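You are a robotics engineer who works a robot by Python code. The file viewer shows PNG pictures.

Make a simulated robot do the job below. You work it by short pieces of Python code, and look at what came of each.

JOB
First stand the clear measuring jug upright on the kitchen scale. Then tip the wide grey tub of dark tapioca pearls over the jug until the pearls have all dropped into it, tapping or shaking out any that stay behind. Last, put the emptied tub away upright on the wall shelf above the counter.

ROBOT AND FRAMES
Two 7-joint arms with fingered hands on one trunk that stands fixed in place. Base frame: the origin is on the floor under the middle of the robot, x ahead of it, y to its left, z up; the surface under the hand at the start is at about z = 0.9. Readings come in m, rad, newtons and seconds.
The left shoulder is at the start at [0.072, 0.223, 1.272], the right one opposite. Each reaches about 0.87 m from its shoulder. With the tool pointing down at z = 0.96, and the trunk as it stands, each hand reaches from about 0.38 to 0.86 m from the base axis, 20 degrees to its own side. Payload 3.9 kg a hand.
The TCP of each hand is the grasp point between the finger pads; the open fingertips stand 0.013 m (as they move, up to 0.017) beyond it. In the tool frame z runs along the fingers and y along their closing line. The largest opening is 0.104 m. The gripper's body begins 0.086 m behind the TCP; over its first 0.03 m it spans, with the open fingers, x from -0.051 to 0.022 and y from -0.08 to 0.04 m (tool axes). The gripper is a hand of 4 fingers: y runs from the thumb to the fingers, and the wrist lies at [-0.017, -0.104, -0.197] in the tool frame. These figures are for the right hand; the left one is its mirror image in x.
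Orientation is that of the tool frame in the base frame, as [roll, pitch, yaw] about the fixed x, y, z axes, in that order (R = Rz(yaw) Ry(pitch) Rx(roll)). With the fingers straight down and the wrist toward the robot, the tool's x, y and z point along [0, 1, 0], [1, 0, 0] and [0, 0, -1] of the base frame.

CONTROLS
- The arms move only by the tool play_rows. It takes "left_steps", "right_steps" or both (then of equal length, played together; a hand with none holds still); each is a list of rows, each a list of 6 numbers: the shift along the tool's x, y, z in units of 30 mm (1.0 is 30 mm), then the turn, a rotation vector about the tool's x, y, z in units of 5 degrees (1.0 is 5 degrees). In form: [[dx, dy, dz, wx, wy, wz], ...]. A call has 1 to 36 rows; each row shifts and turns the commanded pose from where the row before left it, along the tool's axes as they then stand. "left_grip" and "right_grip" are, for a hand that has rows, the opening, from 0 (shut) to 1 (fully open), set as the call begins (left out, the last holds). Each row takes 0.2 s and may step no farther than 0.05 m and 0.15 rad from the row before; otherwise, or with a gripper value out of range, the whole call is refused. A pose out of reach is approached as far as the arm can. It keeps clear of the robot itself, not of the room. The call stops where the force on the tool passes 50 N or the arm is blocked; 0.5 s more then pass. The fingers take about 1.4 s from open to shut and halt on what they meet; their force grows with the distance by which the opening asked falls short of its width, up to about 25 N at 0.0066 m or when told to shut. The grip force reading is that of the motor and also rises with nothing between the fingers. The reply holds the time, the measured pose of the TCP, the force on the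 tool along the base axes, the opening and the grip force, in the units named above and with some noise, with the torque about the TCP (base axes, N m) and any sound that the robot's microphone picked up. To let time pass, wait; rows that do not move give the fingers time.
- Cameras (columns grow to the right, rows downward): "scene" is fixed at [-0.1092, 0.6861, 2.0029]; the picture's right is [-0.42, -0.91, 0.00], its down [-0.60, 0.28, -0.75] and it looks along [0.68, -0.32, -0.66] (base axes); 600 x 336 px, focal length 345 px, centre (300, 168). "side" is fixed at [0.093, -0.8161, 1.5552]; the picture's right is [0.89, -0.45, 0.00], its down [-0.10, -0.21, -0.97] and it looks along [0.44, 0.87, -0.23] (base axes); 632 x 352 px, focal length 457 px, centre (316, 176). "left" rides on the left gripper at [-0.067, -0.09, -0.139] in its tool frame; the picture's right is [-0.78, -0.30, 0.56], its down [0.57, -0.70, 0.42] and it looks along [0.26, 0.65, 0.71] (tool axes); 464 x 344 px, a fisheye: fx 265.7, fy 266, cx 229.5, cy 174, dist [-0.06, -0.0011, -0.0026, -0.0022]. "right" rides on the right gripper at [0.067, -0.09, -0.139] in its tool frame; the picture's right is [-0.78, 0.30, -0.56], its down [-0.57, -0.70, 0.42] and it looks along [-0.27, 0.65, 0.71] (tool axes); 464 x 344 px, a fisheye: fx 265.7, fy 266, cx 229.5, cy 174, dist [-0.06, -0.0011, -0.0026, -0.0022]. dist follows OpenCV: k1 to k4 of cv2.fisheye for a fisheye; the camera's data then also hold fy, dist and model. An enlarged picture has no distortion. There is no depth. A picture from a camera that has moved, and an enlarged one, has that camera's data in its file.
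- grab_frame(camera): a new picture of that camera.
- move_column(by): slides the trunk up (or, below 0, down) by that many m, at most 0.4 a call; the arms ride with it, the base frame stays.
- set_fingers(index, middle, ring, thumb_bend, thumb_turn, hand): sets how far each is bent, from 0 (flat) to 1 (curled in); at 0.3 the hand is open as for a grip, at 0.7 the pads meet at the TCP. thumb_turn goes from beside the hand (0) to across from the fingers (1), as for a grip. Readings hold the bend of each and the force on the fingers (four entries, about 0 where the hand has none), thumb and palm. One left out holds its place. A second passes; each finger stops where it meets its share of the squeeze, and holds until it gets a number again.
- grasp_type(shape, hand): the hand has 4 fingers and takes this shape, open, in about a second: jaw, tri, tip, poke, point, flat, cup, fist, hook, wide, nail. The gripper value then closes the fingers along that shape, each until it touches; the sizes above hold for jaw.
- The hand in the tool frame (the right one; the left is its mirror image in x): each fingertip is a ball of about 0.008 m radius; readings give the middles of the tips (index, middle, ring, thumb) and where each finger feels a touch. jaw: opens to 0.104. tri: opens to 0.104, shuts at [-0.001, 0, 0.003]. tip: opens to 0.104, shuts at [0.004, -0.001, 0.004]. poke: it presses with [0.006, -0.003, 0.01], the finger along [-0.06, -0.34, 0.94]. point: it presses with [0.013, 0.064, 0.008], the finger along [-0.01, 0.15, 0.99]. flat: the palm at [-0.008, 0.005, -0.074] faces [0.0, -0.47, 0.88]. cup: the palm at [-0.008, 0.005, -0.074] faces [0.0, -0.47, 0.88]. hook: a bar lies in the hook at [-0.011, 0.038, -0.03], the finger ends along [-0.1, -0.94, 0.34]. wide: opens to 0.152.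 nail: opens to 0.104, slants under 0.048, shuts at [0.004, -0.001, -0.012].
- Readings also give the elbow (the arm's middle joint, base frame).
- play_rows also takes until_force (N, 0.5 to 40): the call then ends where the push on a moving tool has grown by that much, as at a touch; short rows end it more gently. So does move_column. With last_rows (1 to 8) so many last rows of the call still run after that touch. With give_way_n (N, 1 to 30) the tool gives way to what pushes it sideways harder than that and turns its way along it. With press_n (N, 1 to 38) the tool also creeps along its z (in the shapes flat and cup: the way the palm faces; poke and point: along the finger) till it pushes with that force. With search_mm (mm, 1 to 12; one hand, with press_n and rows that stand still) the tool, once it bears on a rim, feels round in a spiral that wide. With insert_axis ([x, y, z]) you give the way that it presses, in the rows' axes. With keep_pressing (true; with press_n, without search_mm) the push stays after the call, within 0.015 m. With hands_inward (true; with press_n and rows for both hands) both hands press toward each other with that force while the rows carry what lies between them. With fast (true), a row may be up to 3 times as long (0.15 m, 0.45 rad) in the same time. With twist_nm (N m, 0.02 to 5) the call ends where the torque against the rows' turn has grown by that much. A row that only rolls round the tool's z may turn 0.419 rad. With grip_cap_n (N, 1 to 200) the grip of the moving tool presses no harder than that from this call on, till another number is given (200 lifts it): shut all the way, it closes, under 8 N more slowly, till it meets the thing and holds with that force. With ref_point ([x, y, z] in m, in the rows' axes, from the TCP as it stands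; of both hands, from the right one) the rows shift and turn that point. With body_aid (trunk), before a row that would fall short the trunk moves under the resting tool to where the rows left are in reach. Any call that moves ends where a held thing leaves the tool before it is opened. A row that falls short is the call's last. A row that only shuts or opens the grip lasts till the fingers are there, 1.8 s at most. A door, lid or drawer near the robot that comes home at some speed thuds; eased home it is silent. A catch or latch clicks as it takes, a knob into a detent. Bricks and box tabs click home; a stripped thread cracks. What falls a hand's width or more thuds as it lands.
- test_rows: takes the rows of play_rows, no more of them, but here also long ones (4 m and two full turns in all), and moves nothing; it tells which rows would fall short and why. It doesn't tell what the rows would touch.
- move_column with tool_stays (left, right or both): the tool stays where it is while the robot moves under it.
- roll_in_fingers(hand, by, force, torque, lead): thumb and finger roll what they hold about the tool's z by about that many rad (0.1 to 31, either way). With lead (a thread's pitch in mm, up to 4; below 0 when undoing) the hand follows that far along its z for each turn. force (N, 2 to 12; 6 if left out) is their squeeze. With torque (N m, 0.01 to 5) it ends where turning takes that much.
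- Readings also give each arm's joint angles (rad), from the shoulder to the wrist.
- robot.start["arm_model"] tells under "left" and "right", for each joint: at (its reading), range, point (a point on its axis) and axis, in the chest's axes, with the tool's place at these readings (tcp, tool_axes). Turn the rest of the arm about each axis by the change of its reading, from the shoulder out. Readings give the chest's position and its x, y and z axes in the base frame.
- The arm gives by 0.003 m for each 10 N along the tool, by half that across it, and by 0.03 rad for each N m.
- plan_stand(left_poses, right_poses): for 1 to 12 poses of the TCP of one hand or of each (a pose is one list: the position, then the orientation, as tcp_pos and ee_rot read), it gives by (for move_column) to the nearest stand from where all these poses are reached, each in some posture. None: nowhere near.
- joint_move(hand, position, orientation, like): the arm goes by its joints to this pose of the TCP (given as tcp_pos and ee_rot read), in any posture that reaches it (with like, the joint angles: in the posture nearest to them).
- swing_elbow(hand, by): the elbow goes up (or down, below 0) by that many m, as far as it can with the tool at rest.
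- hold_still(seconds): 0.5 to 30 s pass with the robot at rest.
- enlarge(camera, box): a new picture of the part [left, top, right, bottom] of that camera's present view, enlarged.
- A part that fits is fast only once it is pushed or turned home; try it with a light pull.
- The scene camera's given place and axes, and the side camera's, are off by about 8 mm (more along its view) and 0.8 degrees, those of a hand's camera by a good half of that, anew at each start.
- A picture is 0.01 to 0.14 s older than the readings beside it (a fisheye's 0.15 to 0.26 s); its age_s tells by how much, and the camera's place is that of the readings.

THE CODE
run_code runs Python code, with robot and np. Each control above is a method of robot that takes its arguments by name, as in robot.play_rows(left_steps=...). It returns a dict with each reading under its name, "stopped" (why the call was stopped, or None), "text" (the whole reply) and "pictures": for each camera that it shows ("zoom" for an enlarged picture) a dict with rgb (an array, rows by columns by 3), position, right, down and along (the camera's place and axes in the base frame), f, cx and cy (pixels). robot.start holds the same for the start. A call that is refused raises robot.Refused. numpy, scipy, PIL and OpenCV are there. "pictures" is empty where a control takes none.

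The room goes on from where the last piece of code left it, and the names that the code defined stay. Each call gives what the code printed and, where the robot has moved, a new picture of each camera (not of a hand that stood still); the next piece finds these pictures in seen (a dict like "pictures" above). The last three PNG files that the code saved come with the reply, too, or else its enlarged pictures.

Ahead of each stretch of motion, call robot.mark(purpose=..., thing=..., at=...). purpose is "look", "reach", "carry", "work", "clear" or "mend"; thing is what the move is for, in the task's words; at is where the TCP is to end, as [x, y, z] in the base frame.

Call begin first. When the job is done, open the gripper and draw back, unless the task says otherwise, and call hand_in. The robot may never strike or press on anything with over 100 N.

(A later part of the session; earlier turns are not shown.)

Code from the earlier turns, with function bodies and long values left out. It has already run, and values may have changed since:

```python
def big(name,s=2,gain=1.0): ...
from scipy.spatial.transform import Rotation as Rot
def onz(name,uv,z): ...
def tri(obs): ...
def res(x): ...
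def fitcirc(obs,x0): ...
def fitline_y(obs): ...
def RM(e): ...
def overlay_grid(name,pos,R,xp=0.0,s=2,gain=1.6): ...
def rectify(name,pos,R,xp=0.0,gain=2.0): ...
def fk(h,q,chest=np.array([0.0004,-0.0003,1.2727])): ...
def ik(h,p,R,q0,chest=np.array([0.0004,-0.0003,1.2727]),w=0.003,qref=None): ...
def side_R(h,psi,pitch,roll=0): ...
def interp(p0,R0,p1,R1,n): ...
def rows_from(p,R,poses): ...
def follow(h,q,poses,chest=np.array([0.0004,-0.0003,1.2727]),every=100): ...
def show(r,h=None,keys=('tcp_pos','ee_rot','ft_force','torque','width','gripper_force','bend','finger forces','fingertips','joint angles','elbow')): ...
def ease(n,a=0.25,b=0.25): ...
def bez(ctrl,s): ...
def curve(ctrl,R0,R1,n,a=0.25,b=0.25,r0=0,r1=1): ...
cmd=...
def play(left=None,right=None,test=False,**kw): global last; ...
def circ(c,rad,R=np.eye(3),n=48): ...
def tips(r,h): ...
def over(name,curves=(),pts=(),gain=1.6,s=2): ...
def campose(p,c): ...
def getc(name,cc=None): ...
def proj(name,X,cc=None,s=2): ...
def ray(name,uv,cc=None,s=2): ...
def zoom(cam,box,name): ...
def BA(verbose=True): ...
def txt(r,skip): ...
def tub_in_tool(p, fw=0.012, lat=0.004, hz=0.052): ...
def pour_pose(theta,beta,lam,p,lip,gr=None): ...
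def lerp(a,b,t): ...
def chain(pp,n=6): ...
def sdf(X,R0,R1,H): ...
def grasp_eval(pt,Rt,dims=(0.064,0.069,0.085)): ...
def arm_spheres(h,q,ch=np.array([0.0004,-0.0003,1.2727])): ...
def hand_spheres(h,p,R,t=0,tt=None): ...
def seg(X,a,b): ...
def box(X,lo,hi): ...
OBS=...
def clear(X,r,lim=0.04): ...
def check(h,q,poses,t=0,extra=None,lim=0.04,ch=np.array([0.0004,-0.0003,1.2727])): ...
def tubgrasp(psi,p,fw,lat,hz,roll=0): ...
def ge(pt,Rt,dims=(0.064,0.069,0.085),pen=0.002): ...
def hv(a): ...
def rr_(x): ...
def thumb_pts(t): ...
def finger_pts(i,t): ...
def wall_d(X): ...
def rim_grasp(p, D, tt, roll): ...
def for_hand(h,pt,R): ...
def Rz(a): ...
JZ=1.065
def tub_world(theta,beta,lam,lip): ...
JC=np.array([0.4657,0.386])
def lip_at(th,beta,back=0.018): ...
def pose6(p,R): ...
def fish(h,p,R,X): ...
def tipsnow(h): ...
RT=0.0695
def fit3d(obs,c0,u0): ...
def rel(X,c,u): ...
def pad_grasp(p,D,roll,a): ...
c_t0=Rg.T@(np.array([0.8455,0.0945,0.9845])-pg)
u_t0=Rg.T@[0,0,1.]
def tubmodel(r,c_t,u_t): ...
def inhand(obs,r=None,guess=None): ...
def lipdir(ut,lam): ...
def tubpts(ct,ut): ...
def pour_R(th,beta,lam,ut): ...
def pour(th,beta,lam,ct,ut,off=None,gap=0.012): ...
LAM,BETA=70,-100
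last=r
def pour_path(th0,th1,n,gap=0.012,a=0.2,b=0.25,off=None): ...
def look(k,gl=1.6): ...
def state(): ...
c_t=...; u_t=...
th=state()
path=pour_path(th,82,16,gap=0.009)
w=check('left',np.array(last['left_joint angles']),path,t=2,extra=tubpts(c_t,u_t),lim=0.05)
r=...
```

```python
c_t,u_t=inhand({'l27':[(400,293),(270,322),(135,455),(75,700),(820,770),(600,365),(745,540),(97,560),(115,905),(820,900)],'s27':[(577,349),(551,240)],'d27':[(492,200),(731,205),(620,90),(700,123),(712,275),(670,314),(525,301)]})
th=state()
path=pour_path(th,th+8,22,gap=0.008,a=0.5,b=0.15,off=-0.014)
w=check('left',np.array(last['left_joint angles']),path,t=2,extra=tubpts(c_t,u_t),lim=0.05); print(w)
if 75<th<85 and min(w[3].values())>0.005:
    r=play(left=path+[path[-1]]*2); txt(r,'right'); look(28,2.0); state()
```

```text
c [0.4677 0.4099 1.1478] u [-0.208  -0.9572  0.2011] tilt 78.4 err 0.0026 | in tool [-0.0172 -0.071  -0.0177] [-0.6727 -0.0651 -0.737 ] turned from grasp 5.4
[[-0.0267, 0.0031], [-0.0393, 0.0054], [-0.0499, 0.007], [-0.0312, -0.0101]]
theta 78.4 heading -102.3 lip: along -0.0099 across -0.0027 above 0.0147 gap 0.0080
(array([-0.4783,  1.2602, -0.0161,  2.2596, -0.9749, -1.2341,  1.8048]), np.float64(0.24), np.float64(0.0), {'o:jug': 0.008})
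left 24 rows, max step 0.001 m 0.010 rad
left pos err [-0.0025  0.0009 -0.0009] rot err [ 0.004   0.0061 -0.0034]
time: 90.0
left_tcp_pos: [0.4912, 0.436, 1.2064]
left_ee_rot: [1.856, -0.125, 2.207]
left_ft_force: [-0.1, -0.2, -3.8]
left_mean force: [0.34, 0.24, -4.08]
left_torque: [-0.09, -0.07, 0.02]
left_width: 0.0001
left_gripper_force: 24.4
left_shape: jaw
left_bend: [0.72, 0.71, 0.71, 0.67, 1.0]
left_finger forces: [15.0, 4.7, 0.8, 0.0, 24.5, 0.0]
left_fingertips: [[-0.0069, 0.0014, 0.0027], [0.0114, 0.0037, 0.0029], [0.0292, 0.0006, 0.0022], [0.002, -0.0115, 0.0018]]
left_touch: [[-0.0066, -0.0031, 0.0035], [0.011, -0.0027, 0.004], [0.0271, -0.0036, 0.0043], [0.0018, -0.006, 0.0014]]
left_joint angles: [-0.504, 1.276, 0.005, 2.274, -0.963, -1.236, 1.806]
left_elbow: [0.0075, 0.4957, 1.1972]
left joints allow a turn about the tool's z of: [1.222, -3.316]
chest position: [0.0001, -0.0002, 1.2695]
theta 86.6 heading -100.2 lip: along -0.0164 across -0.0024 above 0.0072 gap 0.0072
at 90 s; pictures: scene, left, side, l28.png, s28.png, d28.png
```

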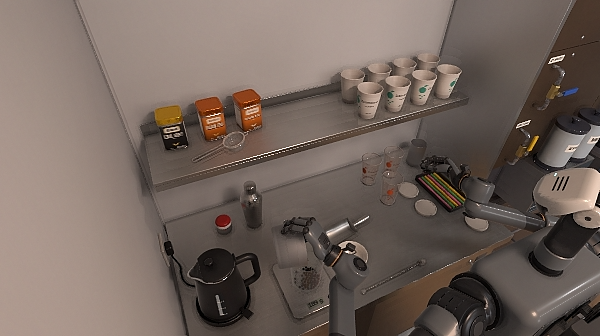

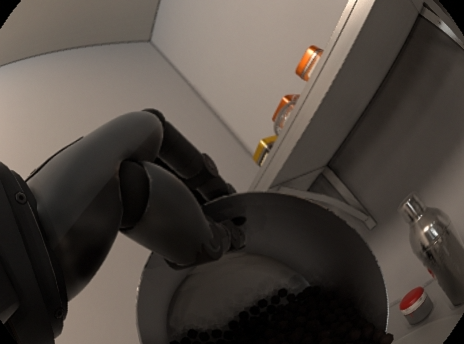

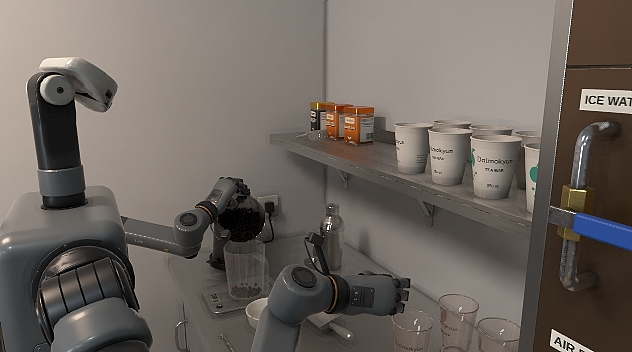

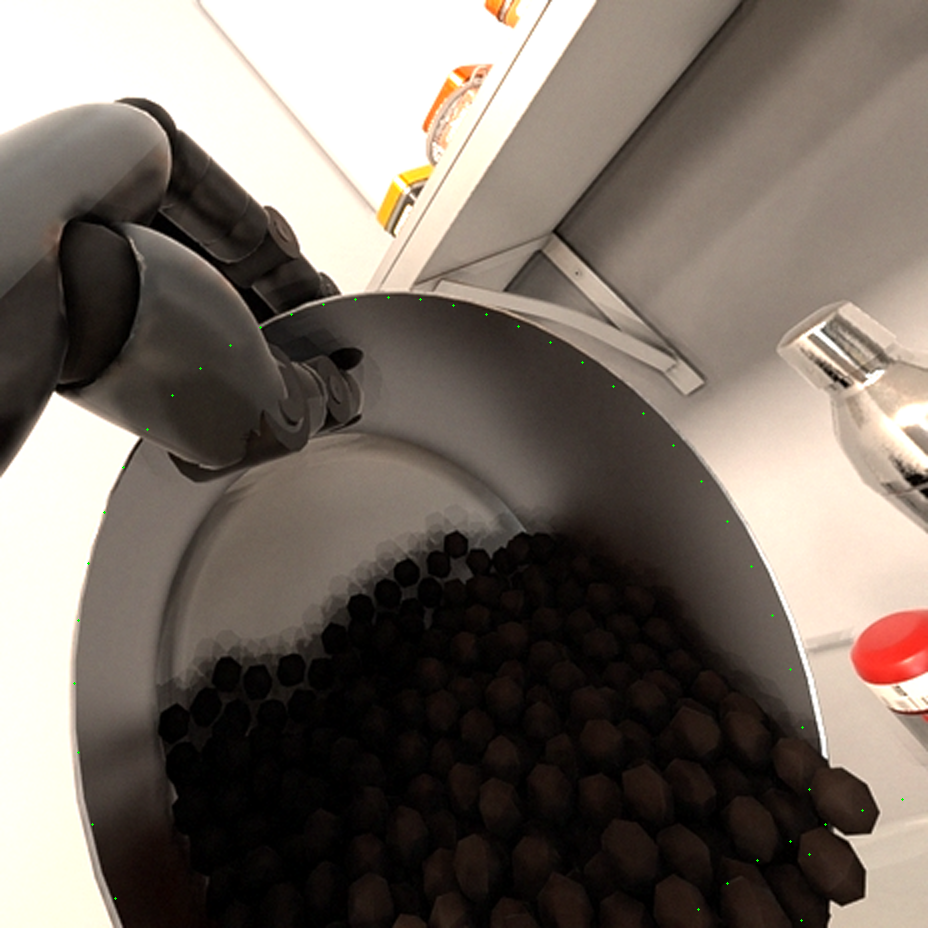

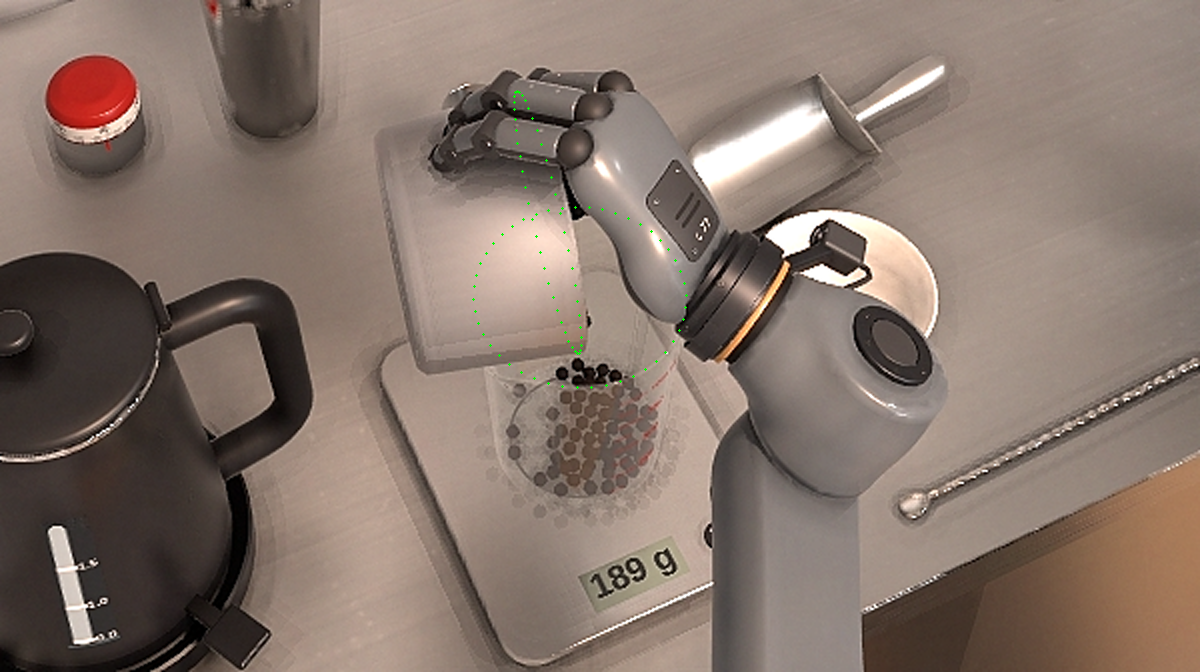

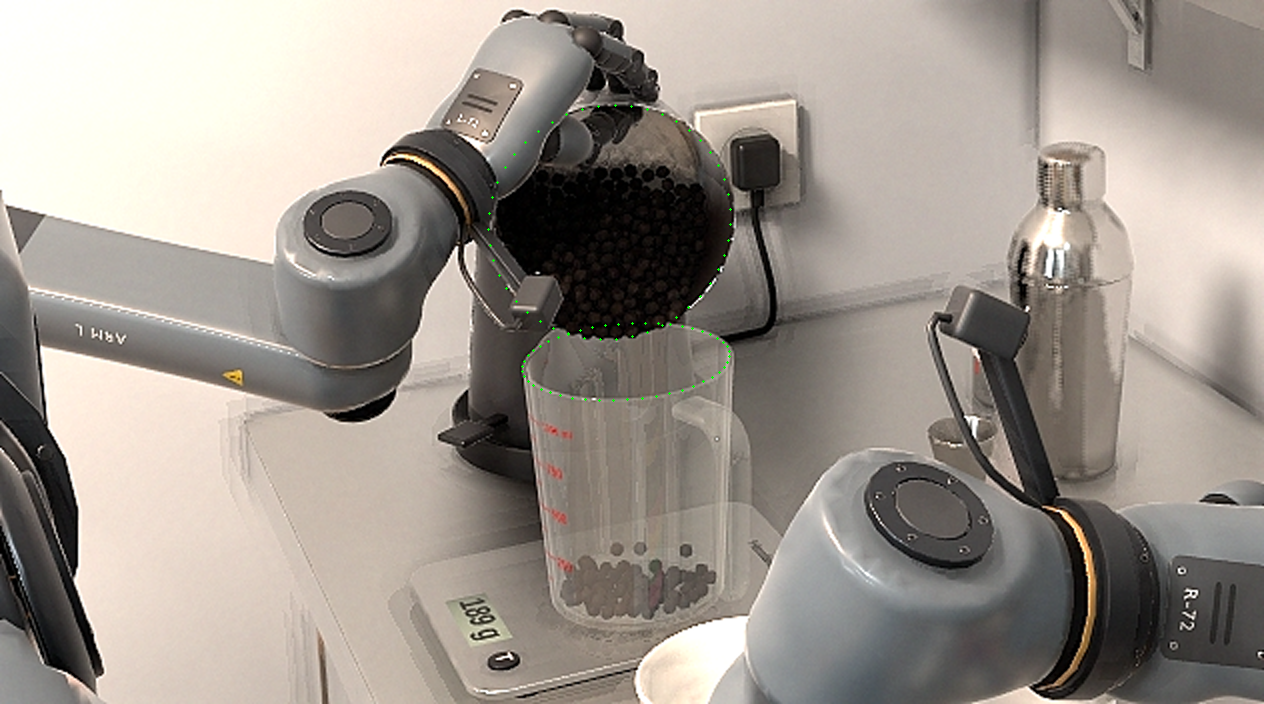

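```python
c_t,u_t=inhand({'l28':[(400,292),(270,321),(135,452),(76,700),(820,720),(600,360),(745,533),(97,560),(115,905)],'s28':[(587,345),(577,250)],'d28':[(493,215),(735,215),(625,101),(703,134),(716,285),(510,275)]})
th=state()
p,R=np.array(last['left_tcp_pos']),RM(last['left_ee_rot']); c=p+R@c_t; u=R@u_t
def onplane(n,uv,c,u):
    o,d=ray(n,uv); return o+d*((c-o)@u)/(d@u)
for n,uv in (('l28',(845,800)),('l28',(833,868)),('d28',(690,308)),('d28',(555,322)),('d28',(530,300))):
    X=onplane(n,uv,c+0.003*u,u); d=X[:2]-JC; print(n,uv,'along %.4f across %.4f above %.4f'%(d@hv(BETA)[:2],d@hv(BETA+90)[:2],X[2]-JZ))
zoom('side',[208,190,272,262],'d28b'); over('d28b',[],[],3.5)
zoom('left',[200,250,440,344],'l28b'); over('l28b',[],[],3.0)
```

```text
c [0.469  0.403  1.1434] u [-0.1408 -0.985   0.0994] tilt 84.3 err 0.0026 | in tool [-0.0211 -0.0689 -0.0188] [-0.6908 -0.0171 -0.7229] turned from grasp 6.1
[[-0.0265, 0.0021], [-0.0393, 0.0053], [-0.0511, 0.0056], [-0.0318, -0.0107]]
theta 84.3 heading -98.1 lip: along -0.0105 across 0.0006 above 0.0092 gap 0.0073
l28 (845, 800) along -0.0091 across 0.0310 above 0.0162
l28 (833, 868) along -0.0086 across 0.0206 above 0.0139
d28 (690, 308) along -0.0102 across 0.0393 above 0.0237
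d28 (555, 322) along -0.0078 across -0.0387 above 0.0252
d28 (530, 300) along -0.0088 across -0.0520 above 0.0397
at 90 s; pictures: d28b.png, l28b.png
```

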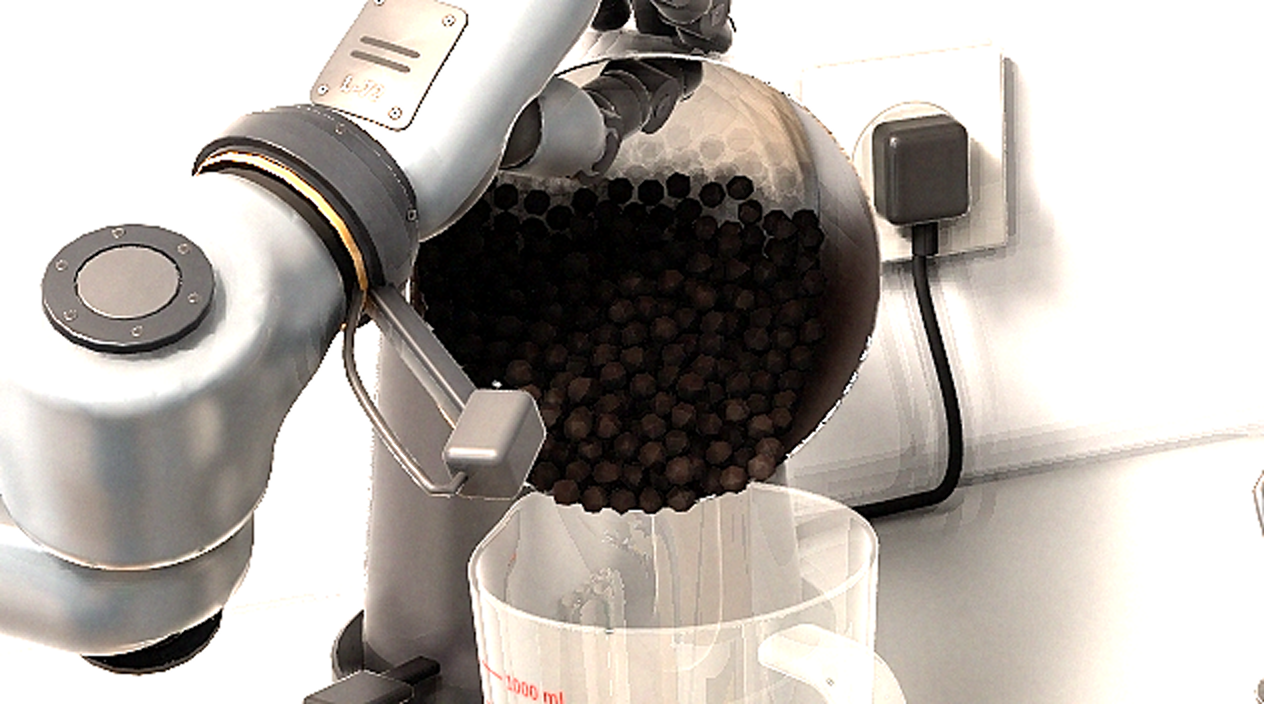

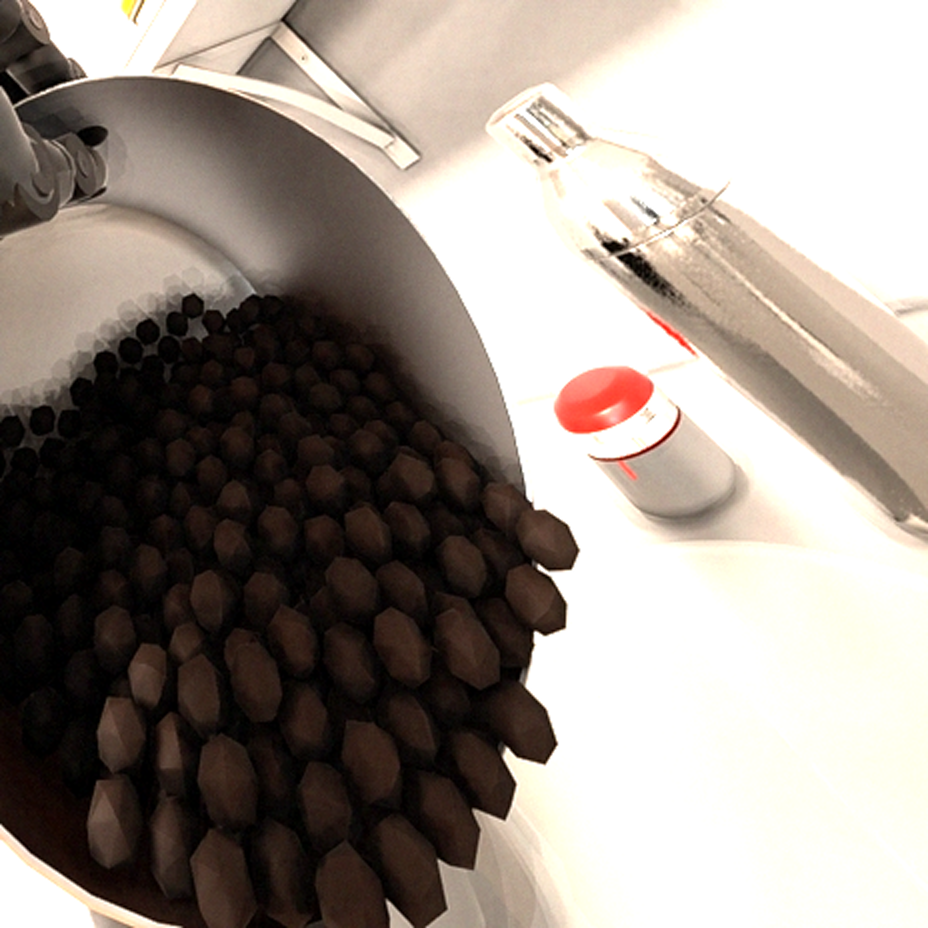

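```python
path=pour_path(th,th+13,32,gap=0.008,a=0.1,b=0.1,off=-0.013)
w=check('left',np.array(last['left_joint angles']),path[::3]+path[-1:],t=2,extra=tubpts(c_t,u_t),lim=0.05); print(w)
if min(w[3].values())>0.005:
    r=play(left=path+[path[-1]]*2); txt(r,'right'); look(29,2.0); state()
```

```text
(array([-0.4637,  1.3471, -0.0905,  2.2474, -1.1222, -1.2602,  1.7401]), np.float64(0.25), np.float64(0.0), {'o:jug': 0.008})
left 34 rows, max step 0.001 m 0.008 rad
left pos err [-0.0032 -0.0009 -0.0003] rot err [0.0012 0.0016 0.0016]
time: 97.4
left_tcp_pos: [0.4891, 0.4053, 1.2112]
left_ee_rot: [1.722, -0.317, 2.206]
left_ft_force: [0.6, 0.1, -2.2]
left_mean force: [-0.07, -0.09, -2.35]
left_torque: [-0.1, -0.04, -0.02]
left_width: 0.0001
left_gripper_force: 25.3
left_shape: jaw
left_bend: [0.72, 0.71, 0.71, 0.68, 1.0]
left_finger forces: [15.7, 5.6, 0.6, 0.1, 24.0, 0.0]
left_fingertips: [[-0.0069, 0.0014, 0.0027], [0.0105, 0.0034, 0.0039], [0.0295, 0.0013, 0.0017], [0.002, -0.0115, 0.0018]]
left_touch: [[-0.0067, -0.0018, 0.0031], [0.0106, -0.0017, 0.0039], [0.0267, -0.0038, 0.0033], [0.0022, -0.0049, 0.0022]]
left_joint angles: [-0.485, 1.342, -0.068, 2.265, -1.121, -1.258, 1.726]
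left_elbow: [0.0188, 0.5043, 1.2069]
left joints allow a turn about the tool's z of: [1.222, -3.142]
chest position: [-0.0006, 0.0009, 1.2682]
theta 97.3 heading -99.9 lip: along -0.0112 across -0.0005 above 0.0086 gap 0.0087
at 99 s; pictures: scene, left, side, l29.png, s29.png, d29.png
```

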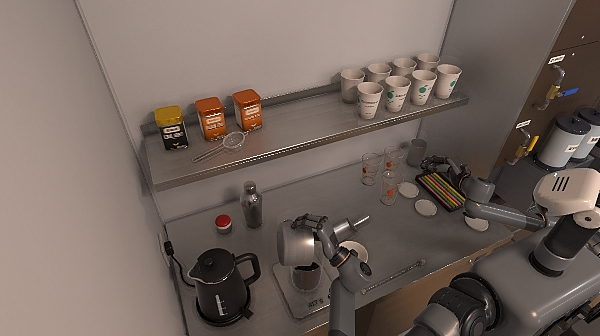

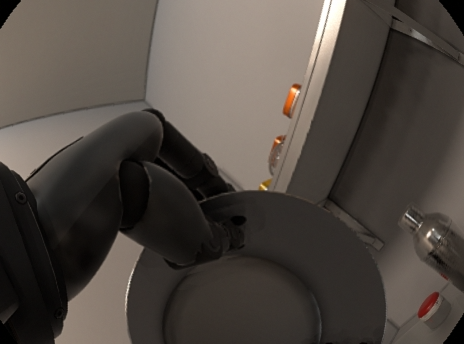

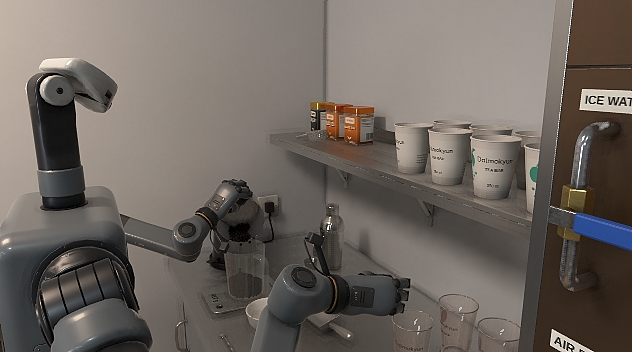

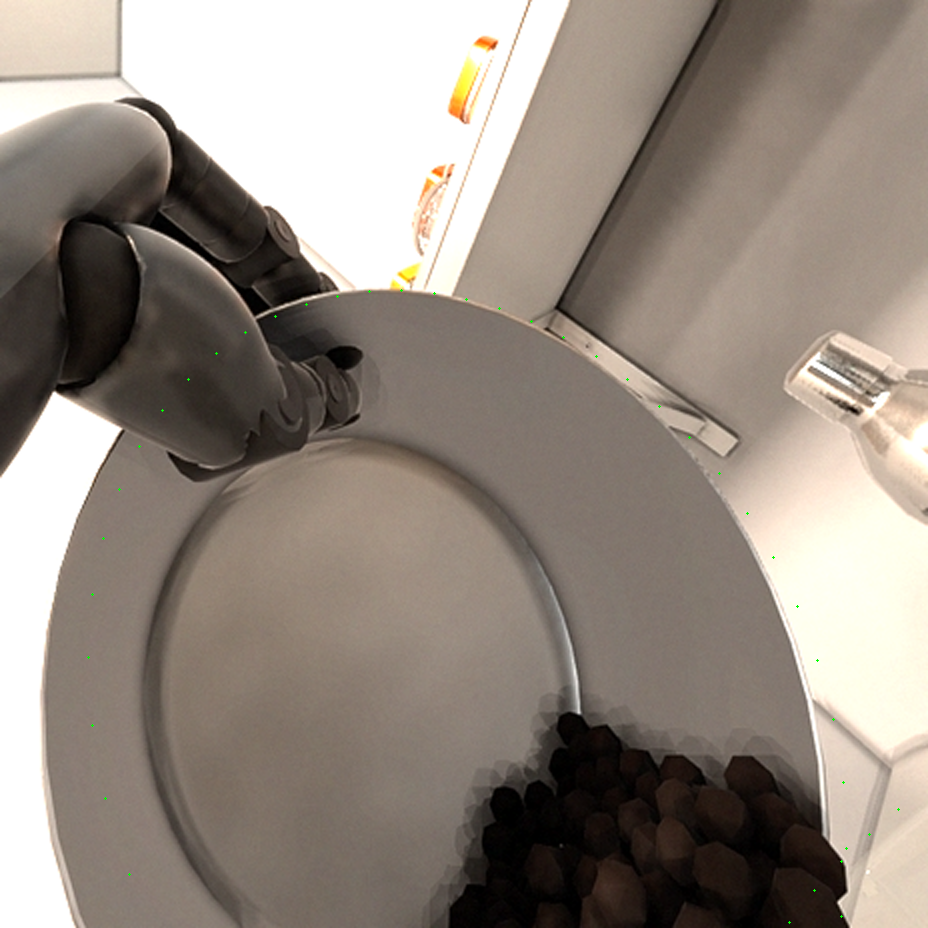

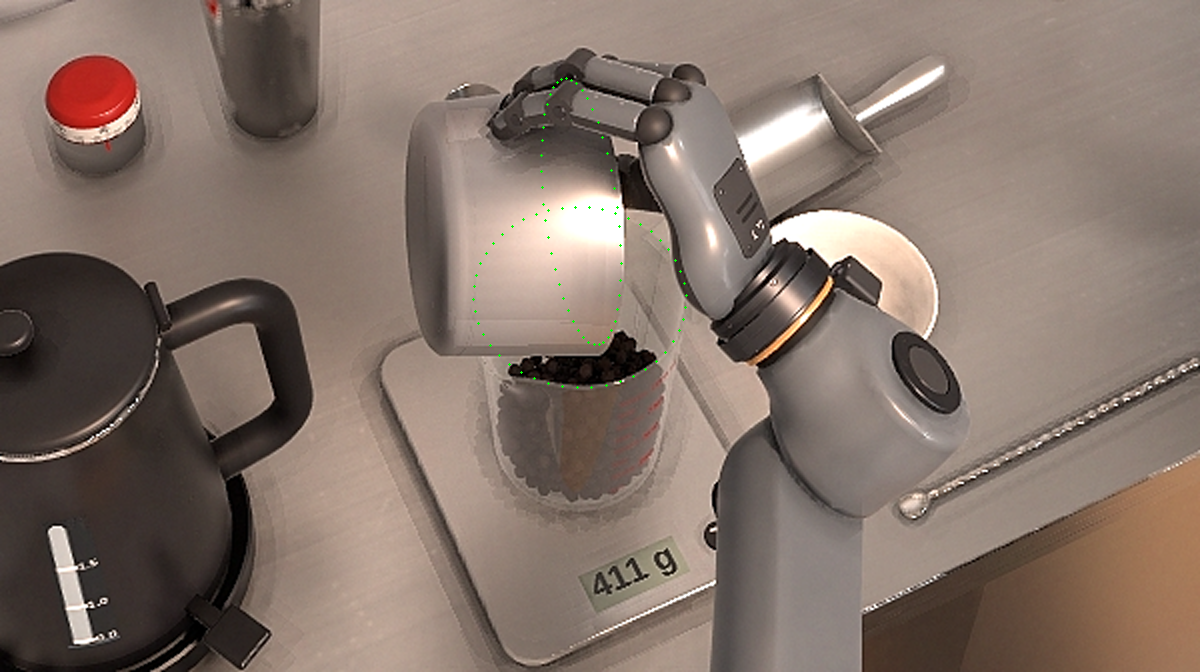

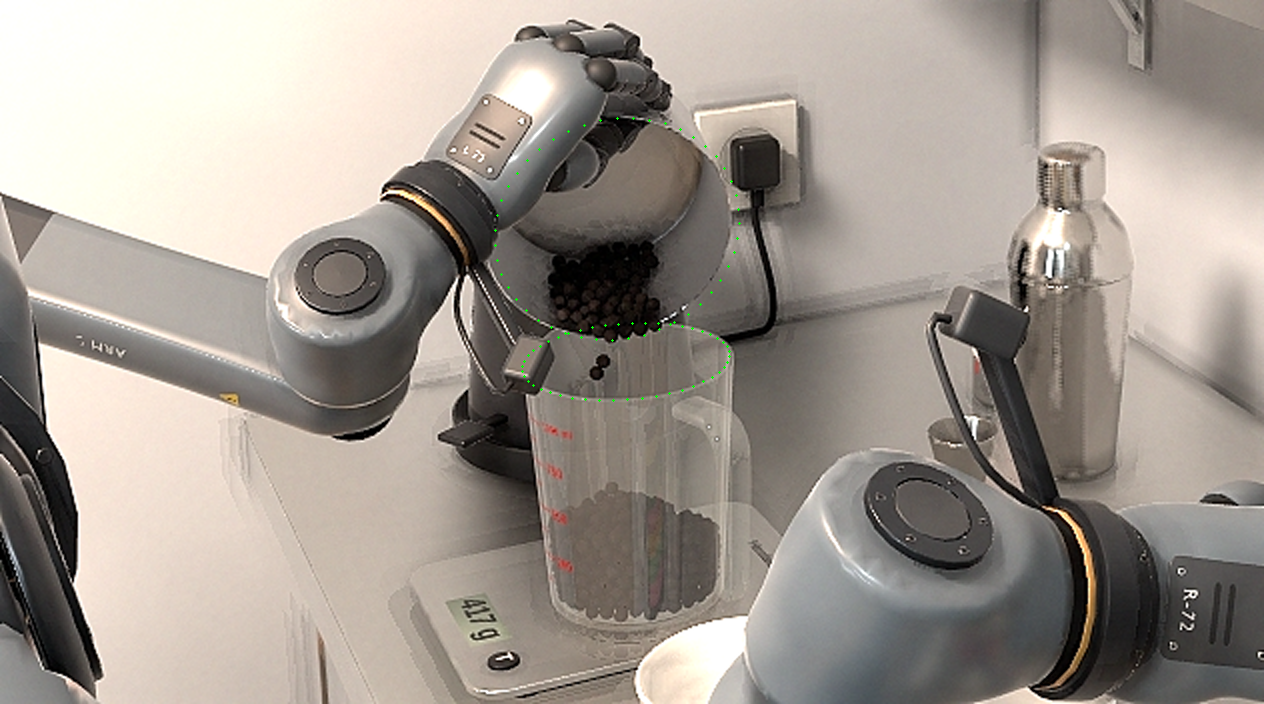

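```python
c_t,u_t=inhand({'l29':[(395,290),(265,315),(120,435),(44,700),(820,760),(600,368),(745,533),(65,560),(75,905)],'s29':[(604,350),(625,235),(612,140)],'d29':[(730,215),(630,117),(700,145),(710,285),(520,308),(680,314),(495,268)]})
th=state()
path=pour_path(th,120,24,gap=0.009,a=0.4,b=0.15,off=-0.016)
w=check('left',np.array(last['left_joint angles']),path[::3]+path[-1:],t=2,extra=tubpts(c_t,u_t),lim=0.07); print(w)
t=play(left=path,test=True)
if 90<th<102 and min(w[3].values())>0.005 and 'every row is in reach' in t['text']:
    r=play(left=path+[path[-1]]*3); txt(r,'right'); look(30,2.0); state()
```

```text
c [0.4605 0.3874 1.1446] u [-0.1728 -0.9763 -0.13  ] tilt 97.5 err 0.0020 | in tool [-0.0183 -0.0684 -0.0236] [-0.6898 -0.0197 -0.7237] turned from grasp 6.0
[[-0.0282, 0.0021], [-0.0412, 0.0039], [-0.0526, 0.0044], [-0.0335, -0.0112]]
theta 97.5 heading -100.0 lip: along -0.0096 across -0.0053 above 0.0107 gap 0.0108
(array([-0.2968,  1.3393, -0.32  ,  2.1488, -1.4624, -1.3035,  1.577 ]), np.float64(0.27), np.float64(0.0), {'o:jug': 0.009, 'o:jugH': 0.059, 'o:kettle': 0.065, 'a:jug': 0.055, 'h:jug': 0.052, 'h:jugH': 0.067})
left 24 rows, max step 0.003 m 0.021 rad
every row is in reach
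left fingertips at the last pose, as now bent (base frame): [[0.493, 0.356, 1.202], [0.484, 0.366, 1.213], [0.47, 0.376, 1.222], [0.484, 0.367, 1.196]]
left 27 rows, max step 0.003 m 0.021 rad
left pos err [-0.0019 -0.001  -0.0017] rot err [-0.0012  0.0033 -0.002 ]
time: 106.1
left_tcp_pos: [0.4873, 0.3584, 1.2031]
left_ee_rot: [1.387, -0.567, 2.348]
left_ft_force: [0.2, 0.5, -2.0]
left_mean force: [0.06, 0.3, -1.62]
left_torque: [-0.05, -0.01, -0.01]
left_width: 0.0001
left_gripper_force: 25.3
left_shape: jaw
left_bend: [0.71, 0.71, 0.71, 0.68, 1.0]
left_finger forces: [16.4, 5.8, 0.6, 0.0, 24.1, 0.0]
left_fingertips: [[-0.0067, 0.0025, 0.0033], [0.0105, 0.0034, 0.0039], [0.0303, 0.0031, 0.0017], [0.0019, -0.0096, 0.0023]]
left_touch: [[-0.0073, -0.0016, 0.002], [0.0117, -0.0021, 0.0029], [0.0271, -0.0026, 0.0035], [0.002, -0.0054, 0.0033]]
left_joint angles: [-0.307, 1.346, -0.316, 2.161, -1.459, -1.307, 1.574]
left_elbow: [0.0467, 0.5026, 1.1967]
left joints allow a turn about the tool's z of: [1.396, -2.618]
chest position: [0.001, 0.0001, 1.2713]
theta 119.9 heading -100.2 lip: along -0.0159 across 0.0013 above 0.0077 gap 0.0077
at 106 s; pictures: scene, left, side, l30.png, s30.png, d30.png
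```

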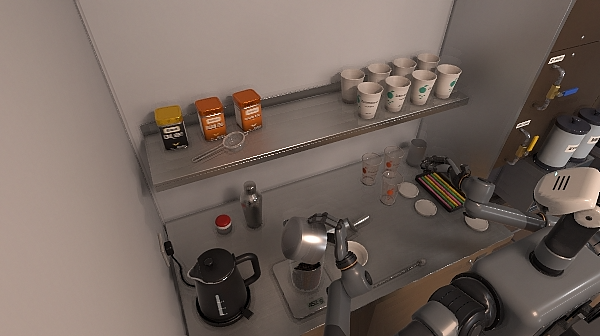

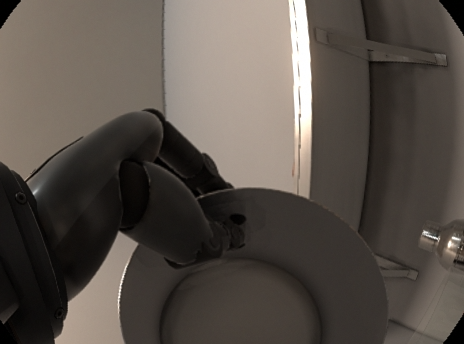

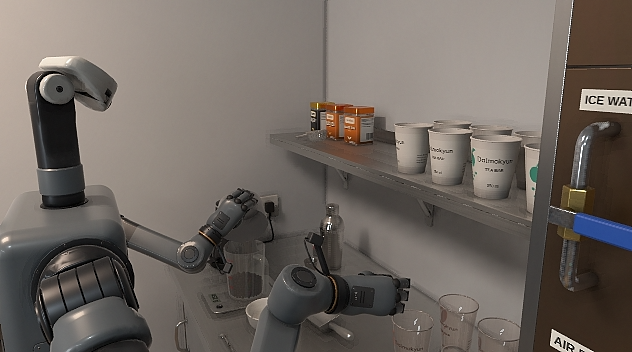

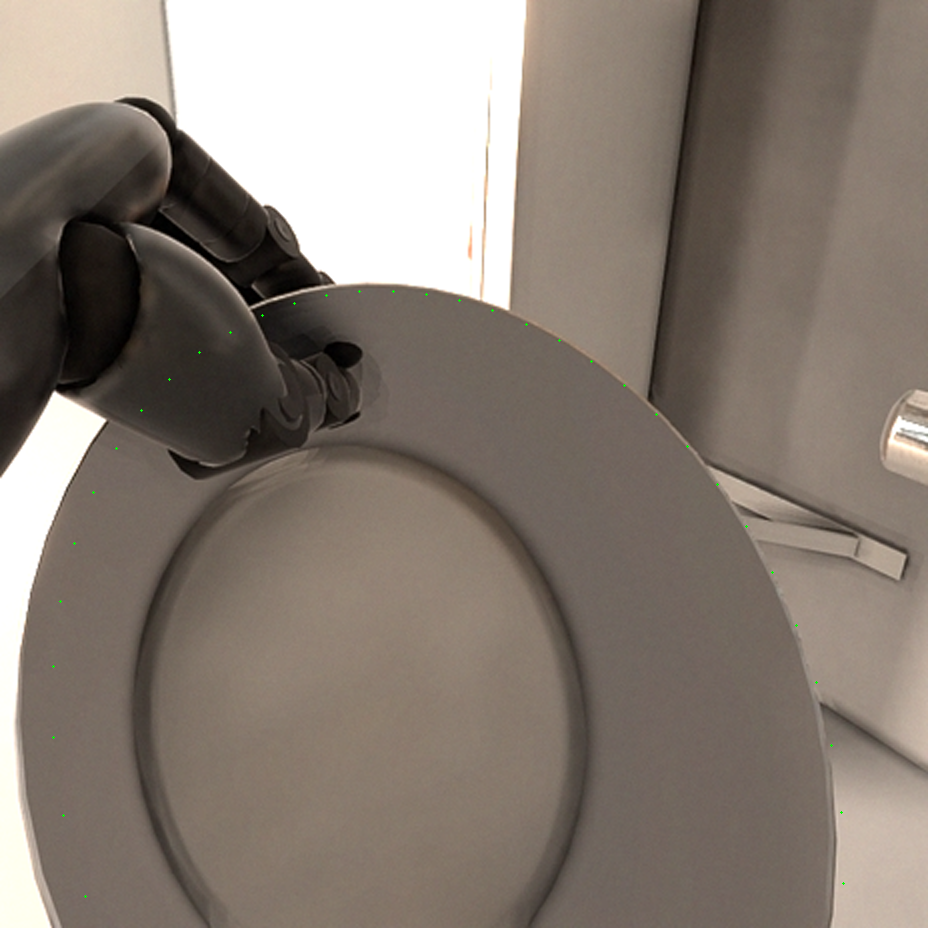

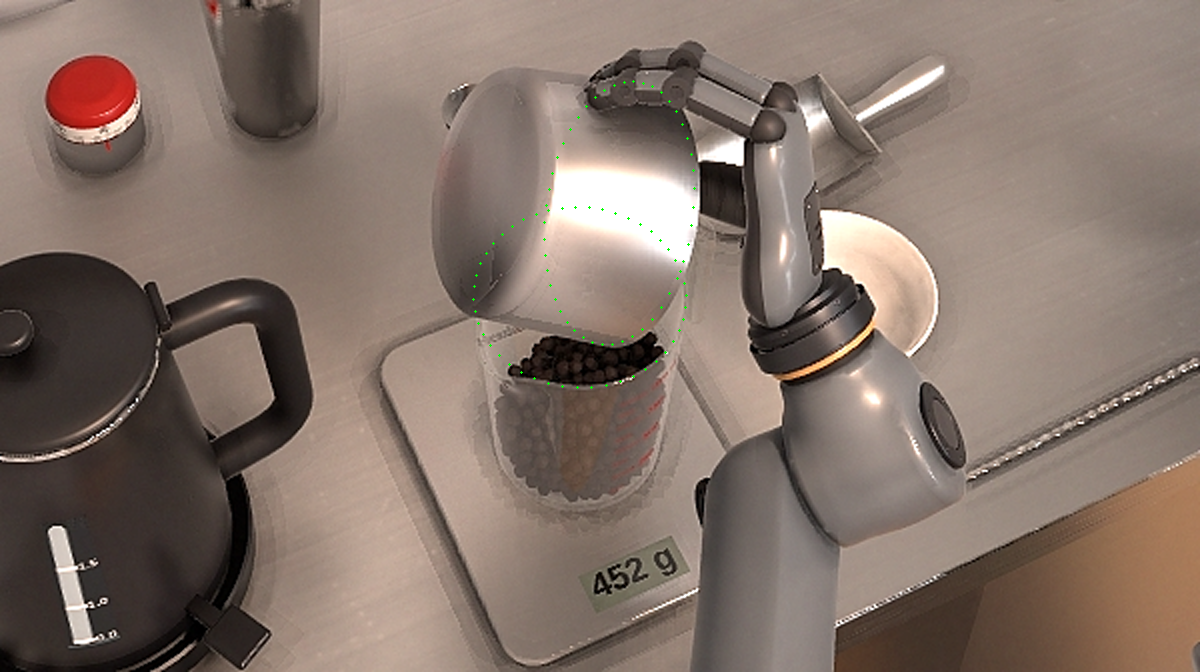

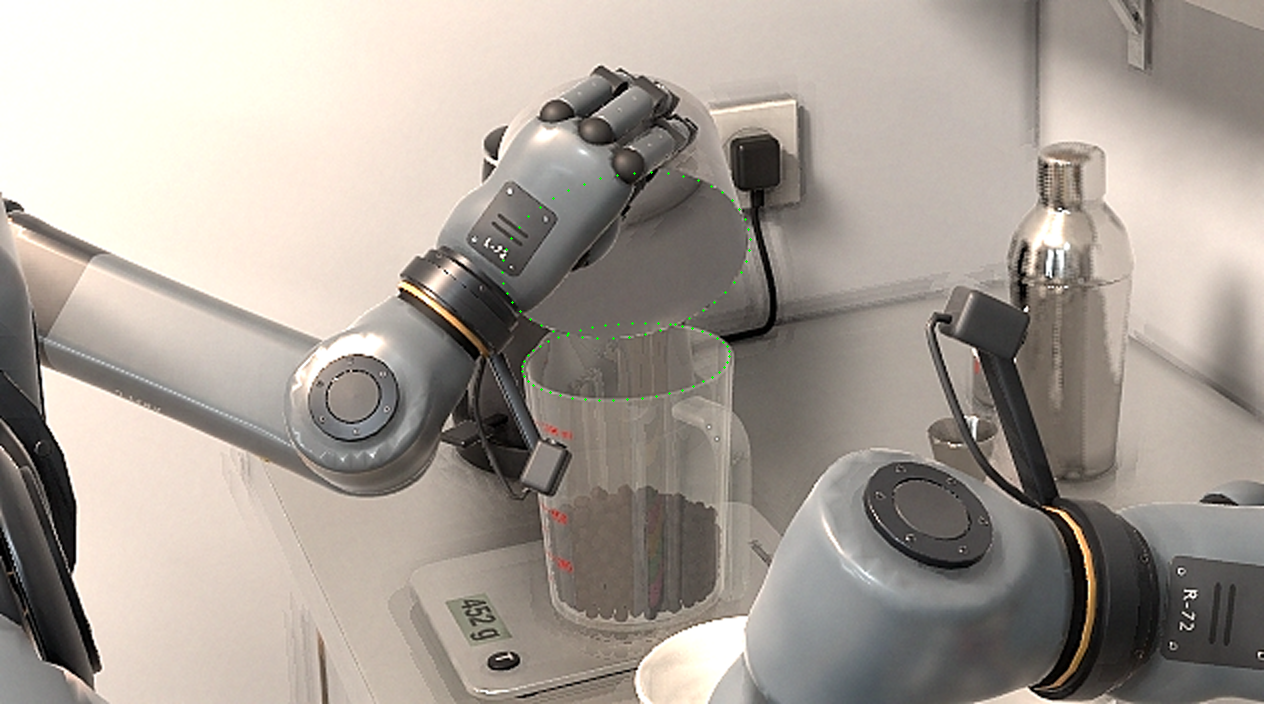

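```python
zoom('left',[60,150,440,344],'l31'); over('l31',[],[],2.2)
zoom('side',[215,195,275,250],'d31'); over('d31',[],[],2.4)
zoom('scene',[200,190,440,336],'s31'); over('s31',[],[],1.7)
```

```text
at 106 s; pictures: l31.png, d31.png, s31.png
```

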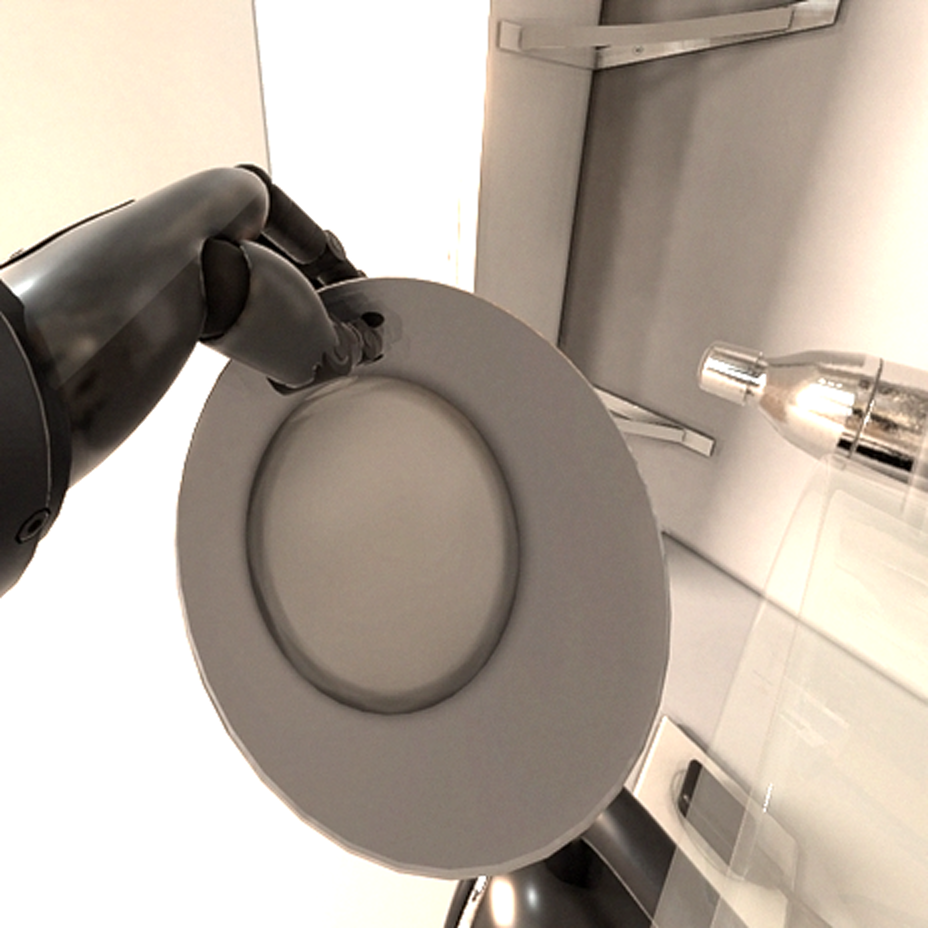

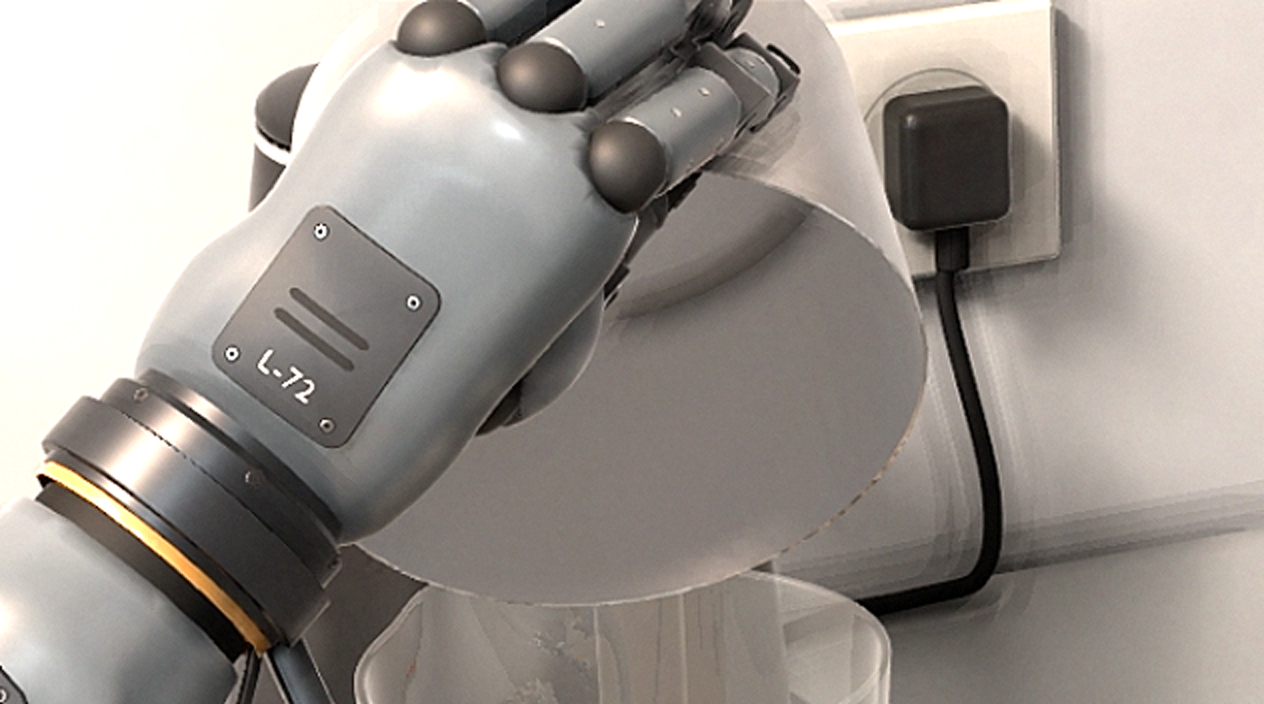

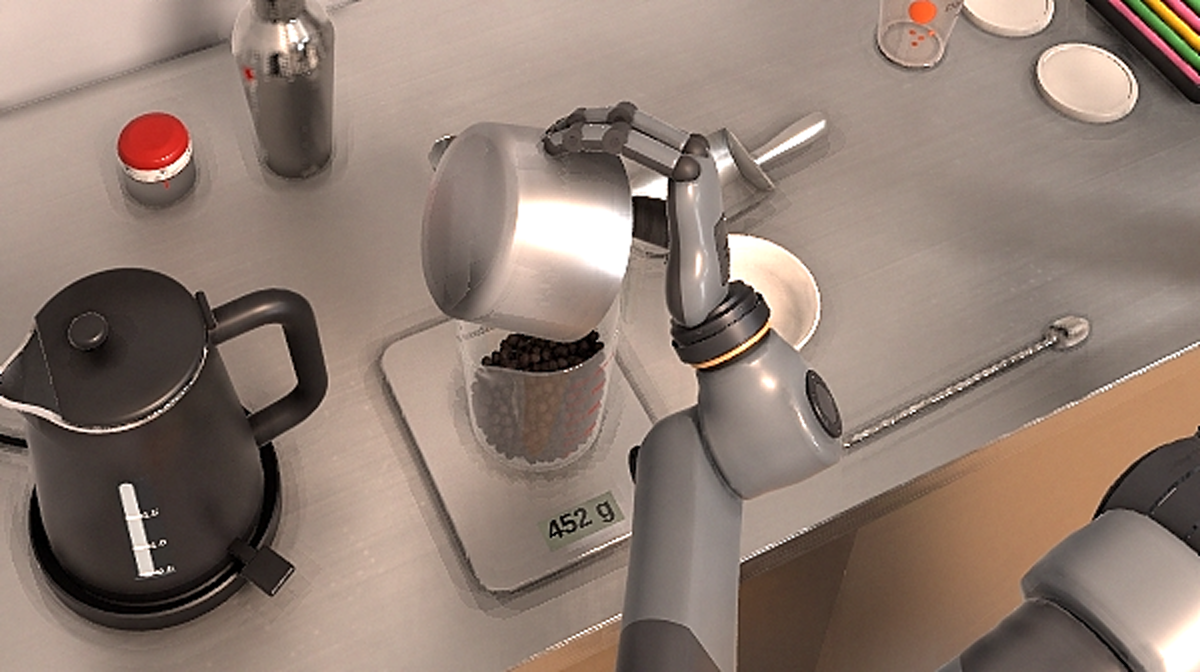

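```python
c_t,u_t=inhand({'l31':[(405,279),(325,288),(225,368),(177,540),(205,700),(300,820),(470,877),(600,815),(671,650),(635,465),(540,338)],'s30':[(625,345),(699,200),(680,285)],'d31':[(925,370),(560,605),(800,200),(400,572),(850,505)]})
state()
SH=np.array([0.80,0.215]); ZS=1.329
def upright(ct,ut,base,psi):
    R=pour_R(0,psi,0,ut); return np.array(base)+[0,0,0.085]-R@ct,R
cpred=(c_t+c_t0)/2; upred=(u_t+2*u_t0); upred/=np.linalg.norm(upred)
pS,RS=upright(cpred,upred,[*SH,ZS+0.028],-18); print(pS)
p0,R0=cmd['left']
E=np.vstack([tubpts(c_t,u_t),tubpts(np.array([-0.0134,-0.0744,-0.0145]),np.array([-0.6815,-0.2124,-0.7004]))])
E1=tubpts(c_t,u_t)
path=curve([p0,p0+[0.0,0.03,0.16],[0.50,0.42,1.50],[0.60,0.32,1.49],pS+[-0.06,0.01,0.05],pS],R0,RS,32,0.2,0.25,0.03,0.72)
q=np.array(last['left_joint angles'])
for i in range(0,32,4):
    q,mm,em,w=check('left',q,path[i:i+4],t=2,extra=E1 if i==0 else E,lim=0.06); print(q.round(2),mm,em,w,path[i+3][0].round(3))
t=play(left=path+[(pS-[0,0,0.032],RS)],test=True)
```

```text
c [0.4594 0.365  1.1352] u [-0.1805 -0.8596 -0.4779] tilt 118.6 err 0.0015 | in tool [-0.016  -0.0664 -0.0278] [-0.6669 -0.0059 -0.7452] turned from grasp 7.8
[[-0.0298, 0.0023], [-0.0418, 0.0025], [-0.0533, 0.0044], [-0.0347, -0.0105]]
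theta 118.6 heading -101.9 lip: along -0.0114 across -0.0015 above 0.0091 gap 0.0092
[0.8204 0.2784 1.4073]
[-0.34  1.36 -0.19  2.25 -1.29 -1.29  1.56] 0.27 0.0 {'a:jug': 0.054, 'h:jug': 0.05, 'o:jug': 0.016} [0.49  0.367 1.243]
[-0.15  1.27 -0.03  2.44 -0.72 -1.36  1.38] 0.07 0.0 {} [0.495 0.379 1.322]
[ 0.46  1.19 -0.08  2.38 -0.14 -1.72  1.27] 0.05 0.0 {} [0.518 0.381 1.403]
[ 1.02  0.97 -0.22  2.02  0.08 -1.97  1.37] 0.04 0.0 {} [0.576 0.359 1.455]
[ 1.3   0.94 -0.37  1.66  0.43 -1.97  1.79] 0.03 0.0001 {'o:shelf': 0.054} [0.652 0.327 1.464]
[ 1.43  0.78 -0.44  1.32  0.44 -1.82  1.88] 0.05 0.0 {'o:shelf': 0.05} [0.73 0.3  1.45]
[ 1.53  0.67 -0.56  1.    0.41 -1.61  1.89] 0.25 0.0 {'o:shelf': 0.024, 'o:bracket': 0.035, 'h:tins': 0.056} [0.795 0.283 1.424]
[ 1.57  0.61 -0.6   0.85  0.41 -1.51  1.89] 0.43 0.0 {'h:shelf': 0.044, 'h:tins': 0.051, 'o:shelf': 0.008, 'o:bracket': 0.02} [0.82  0.278 1.407]
left 33 rows, max step 0.032 m 0.118 rad
every row is in reach
left fingertips at the last pose, as now bent (base frame): [[0.825, 0.278, 1.376], [0.814, 0.28, 1.362], [0.799, 0.283, 1.35], [0.815, 0.267, 1.371]]
at 106 s; pictures: scene, side
```

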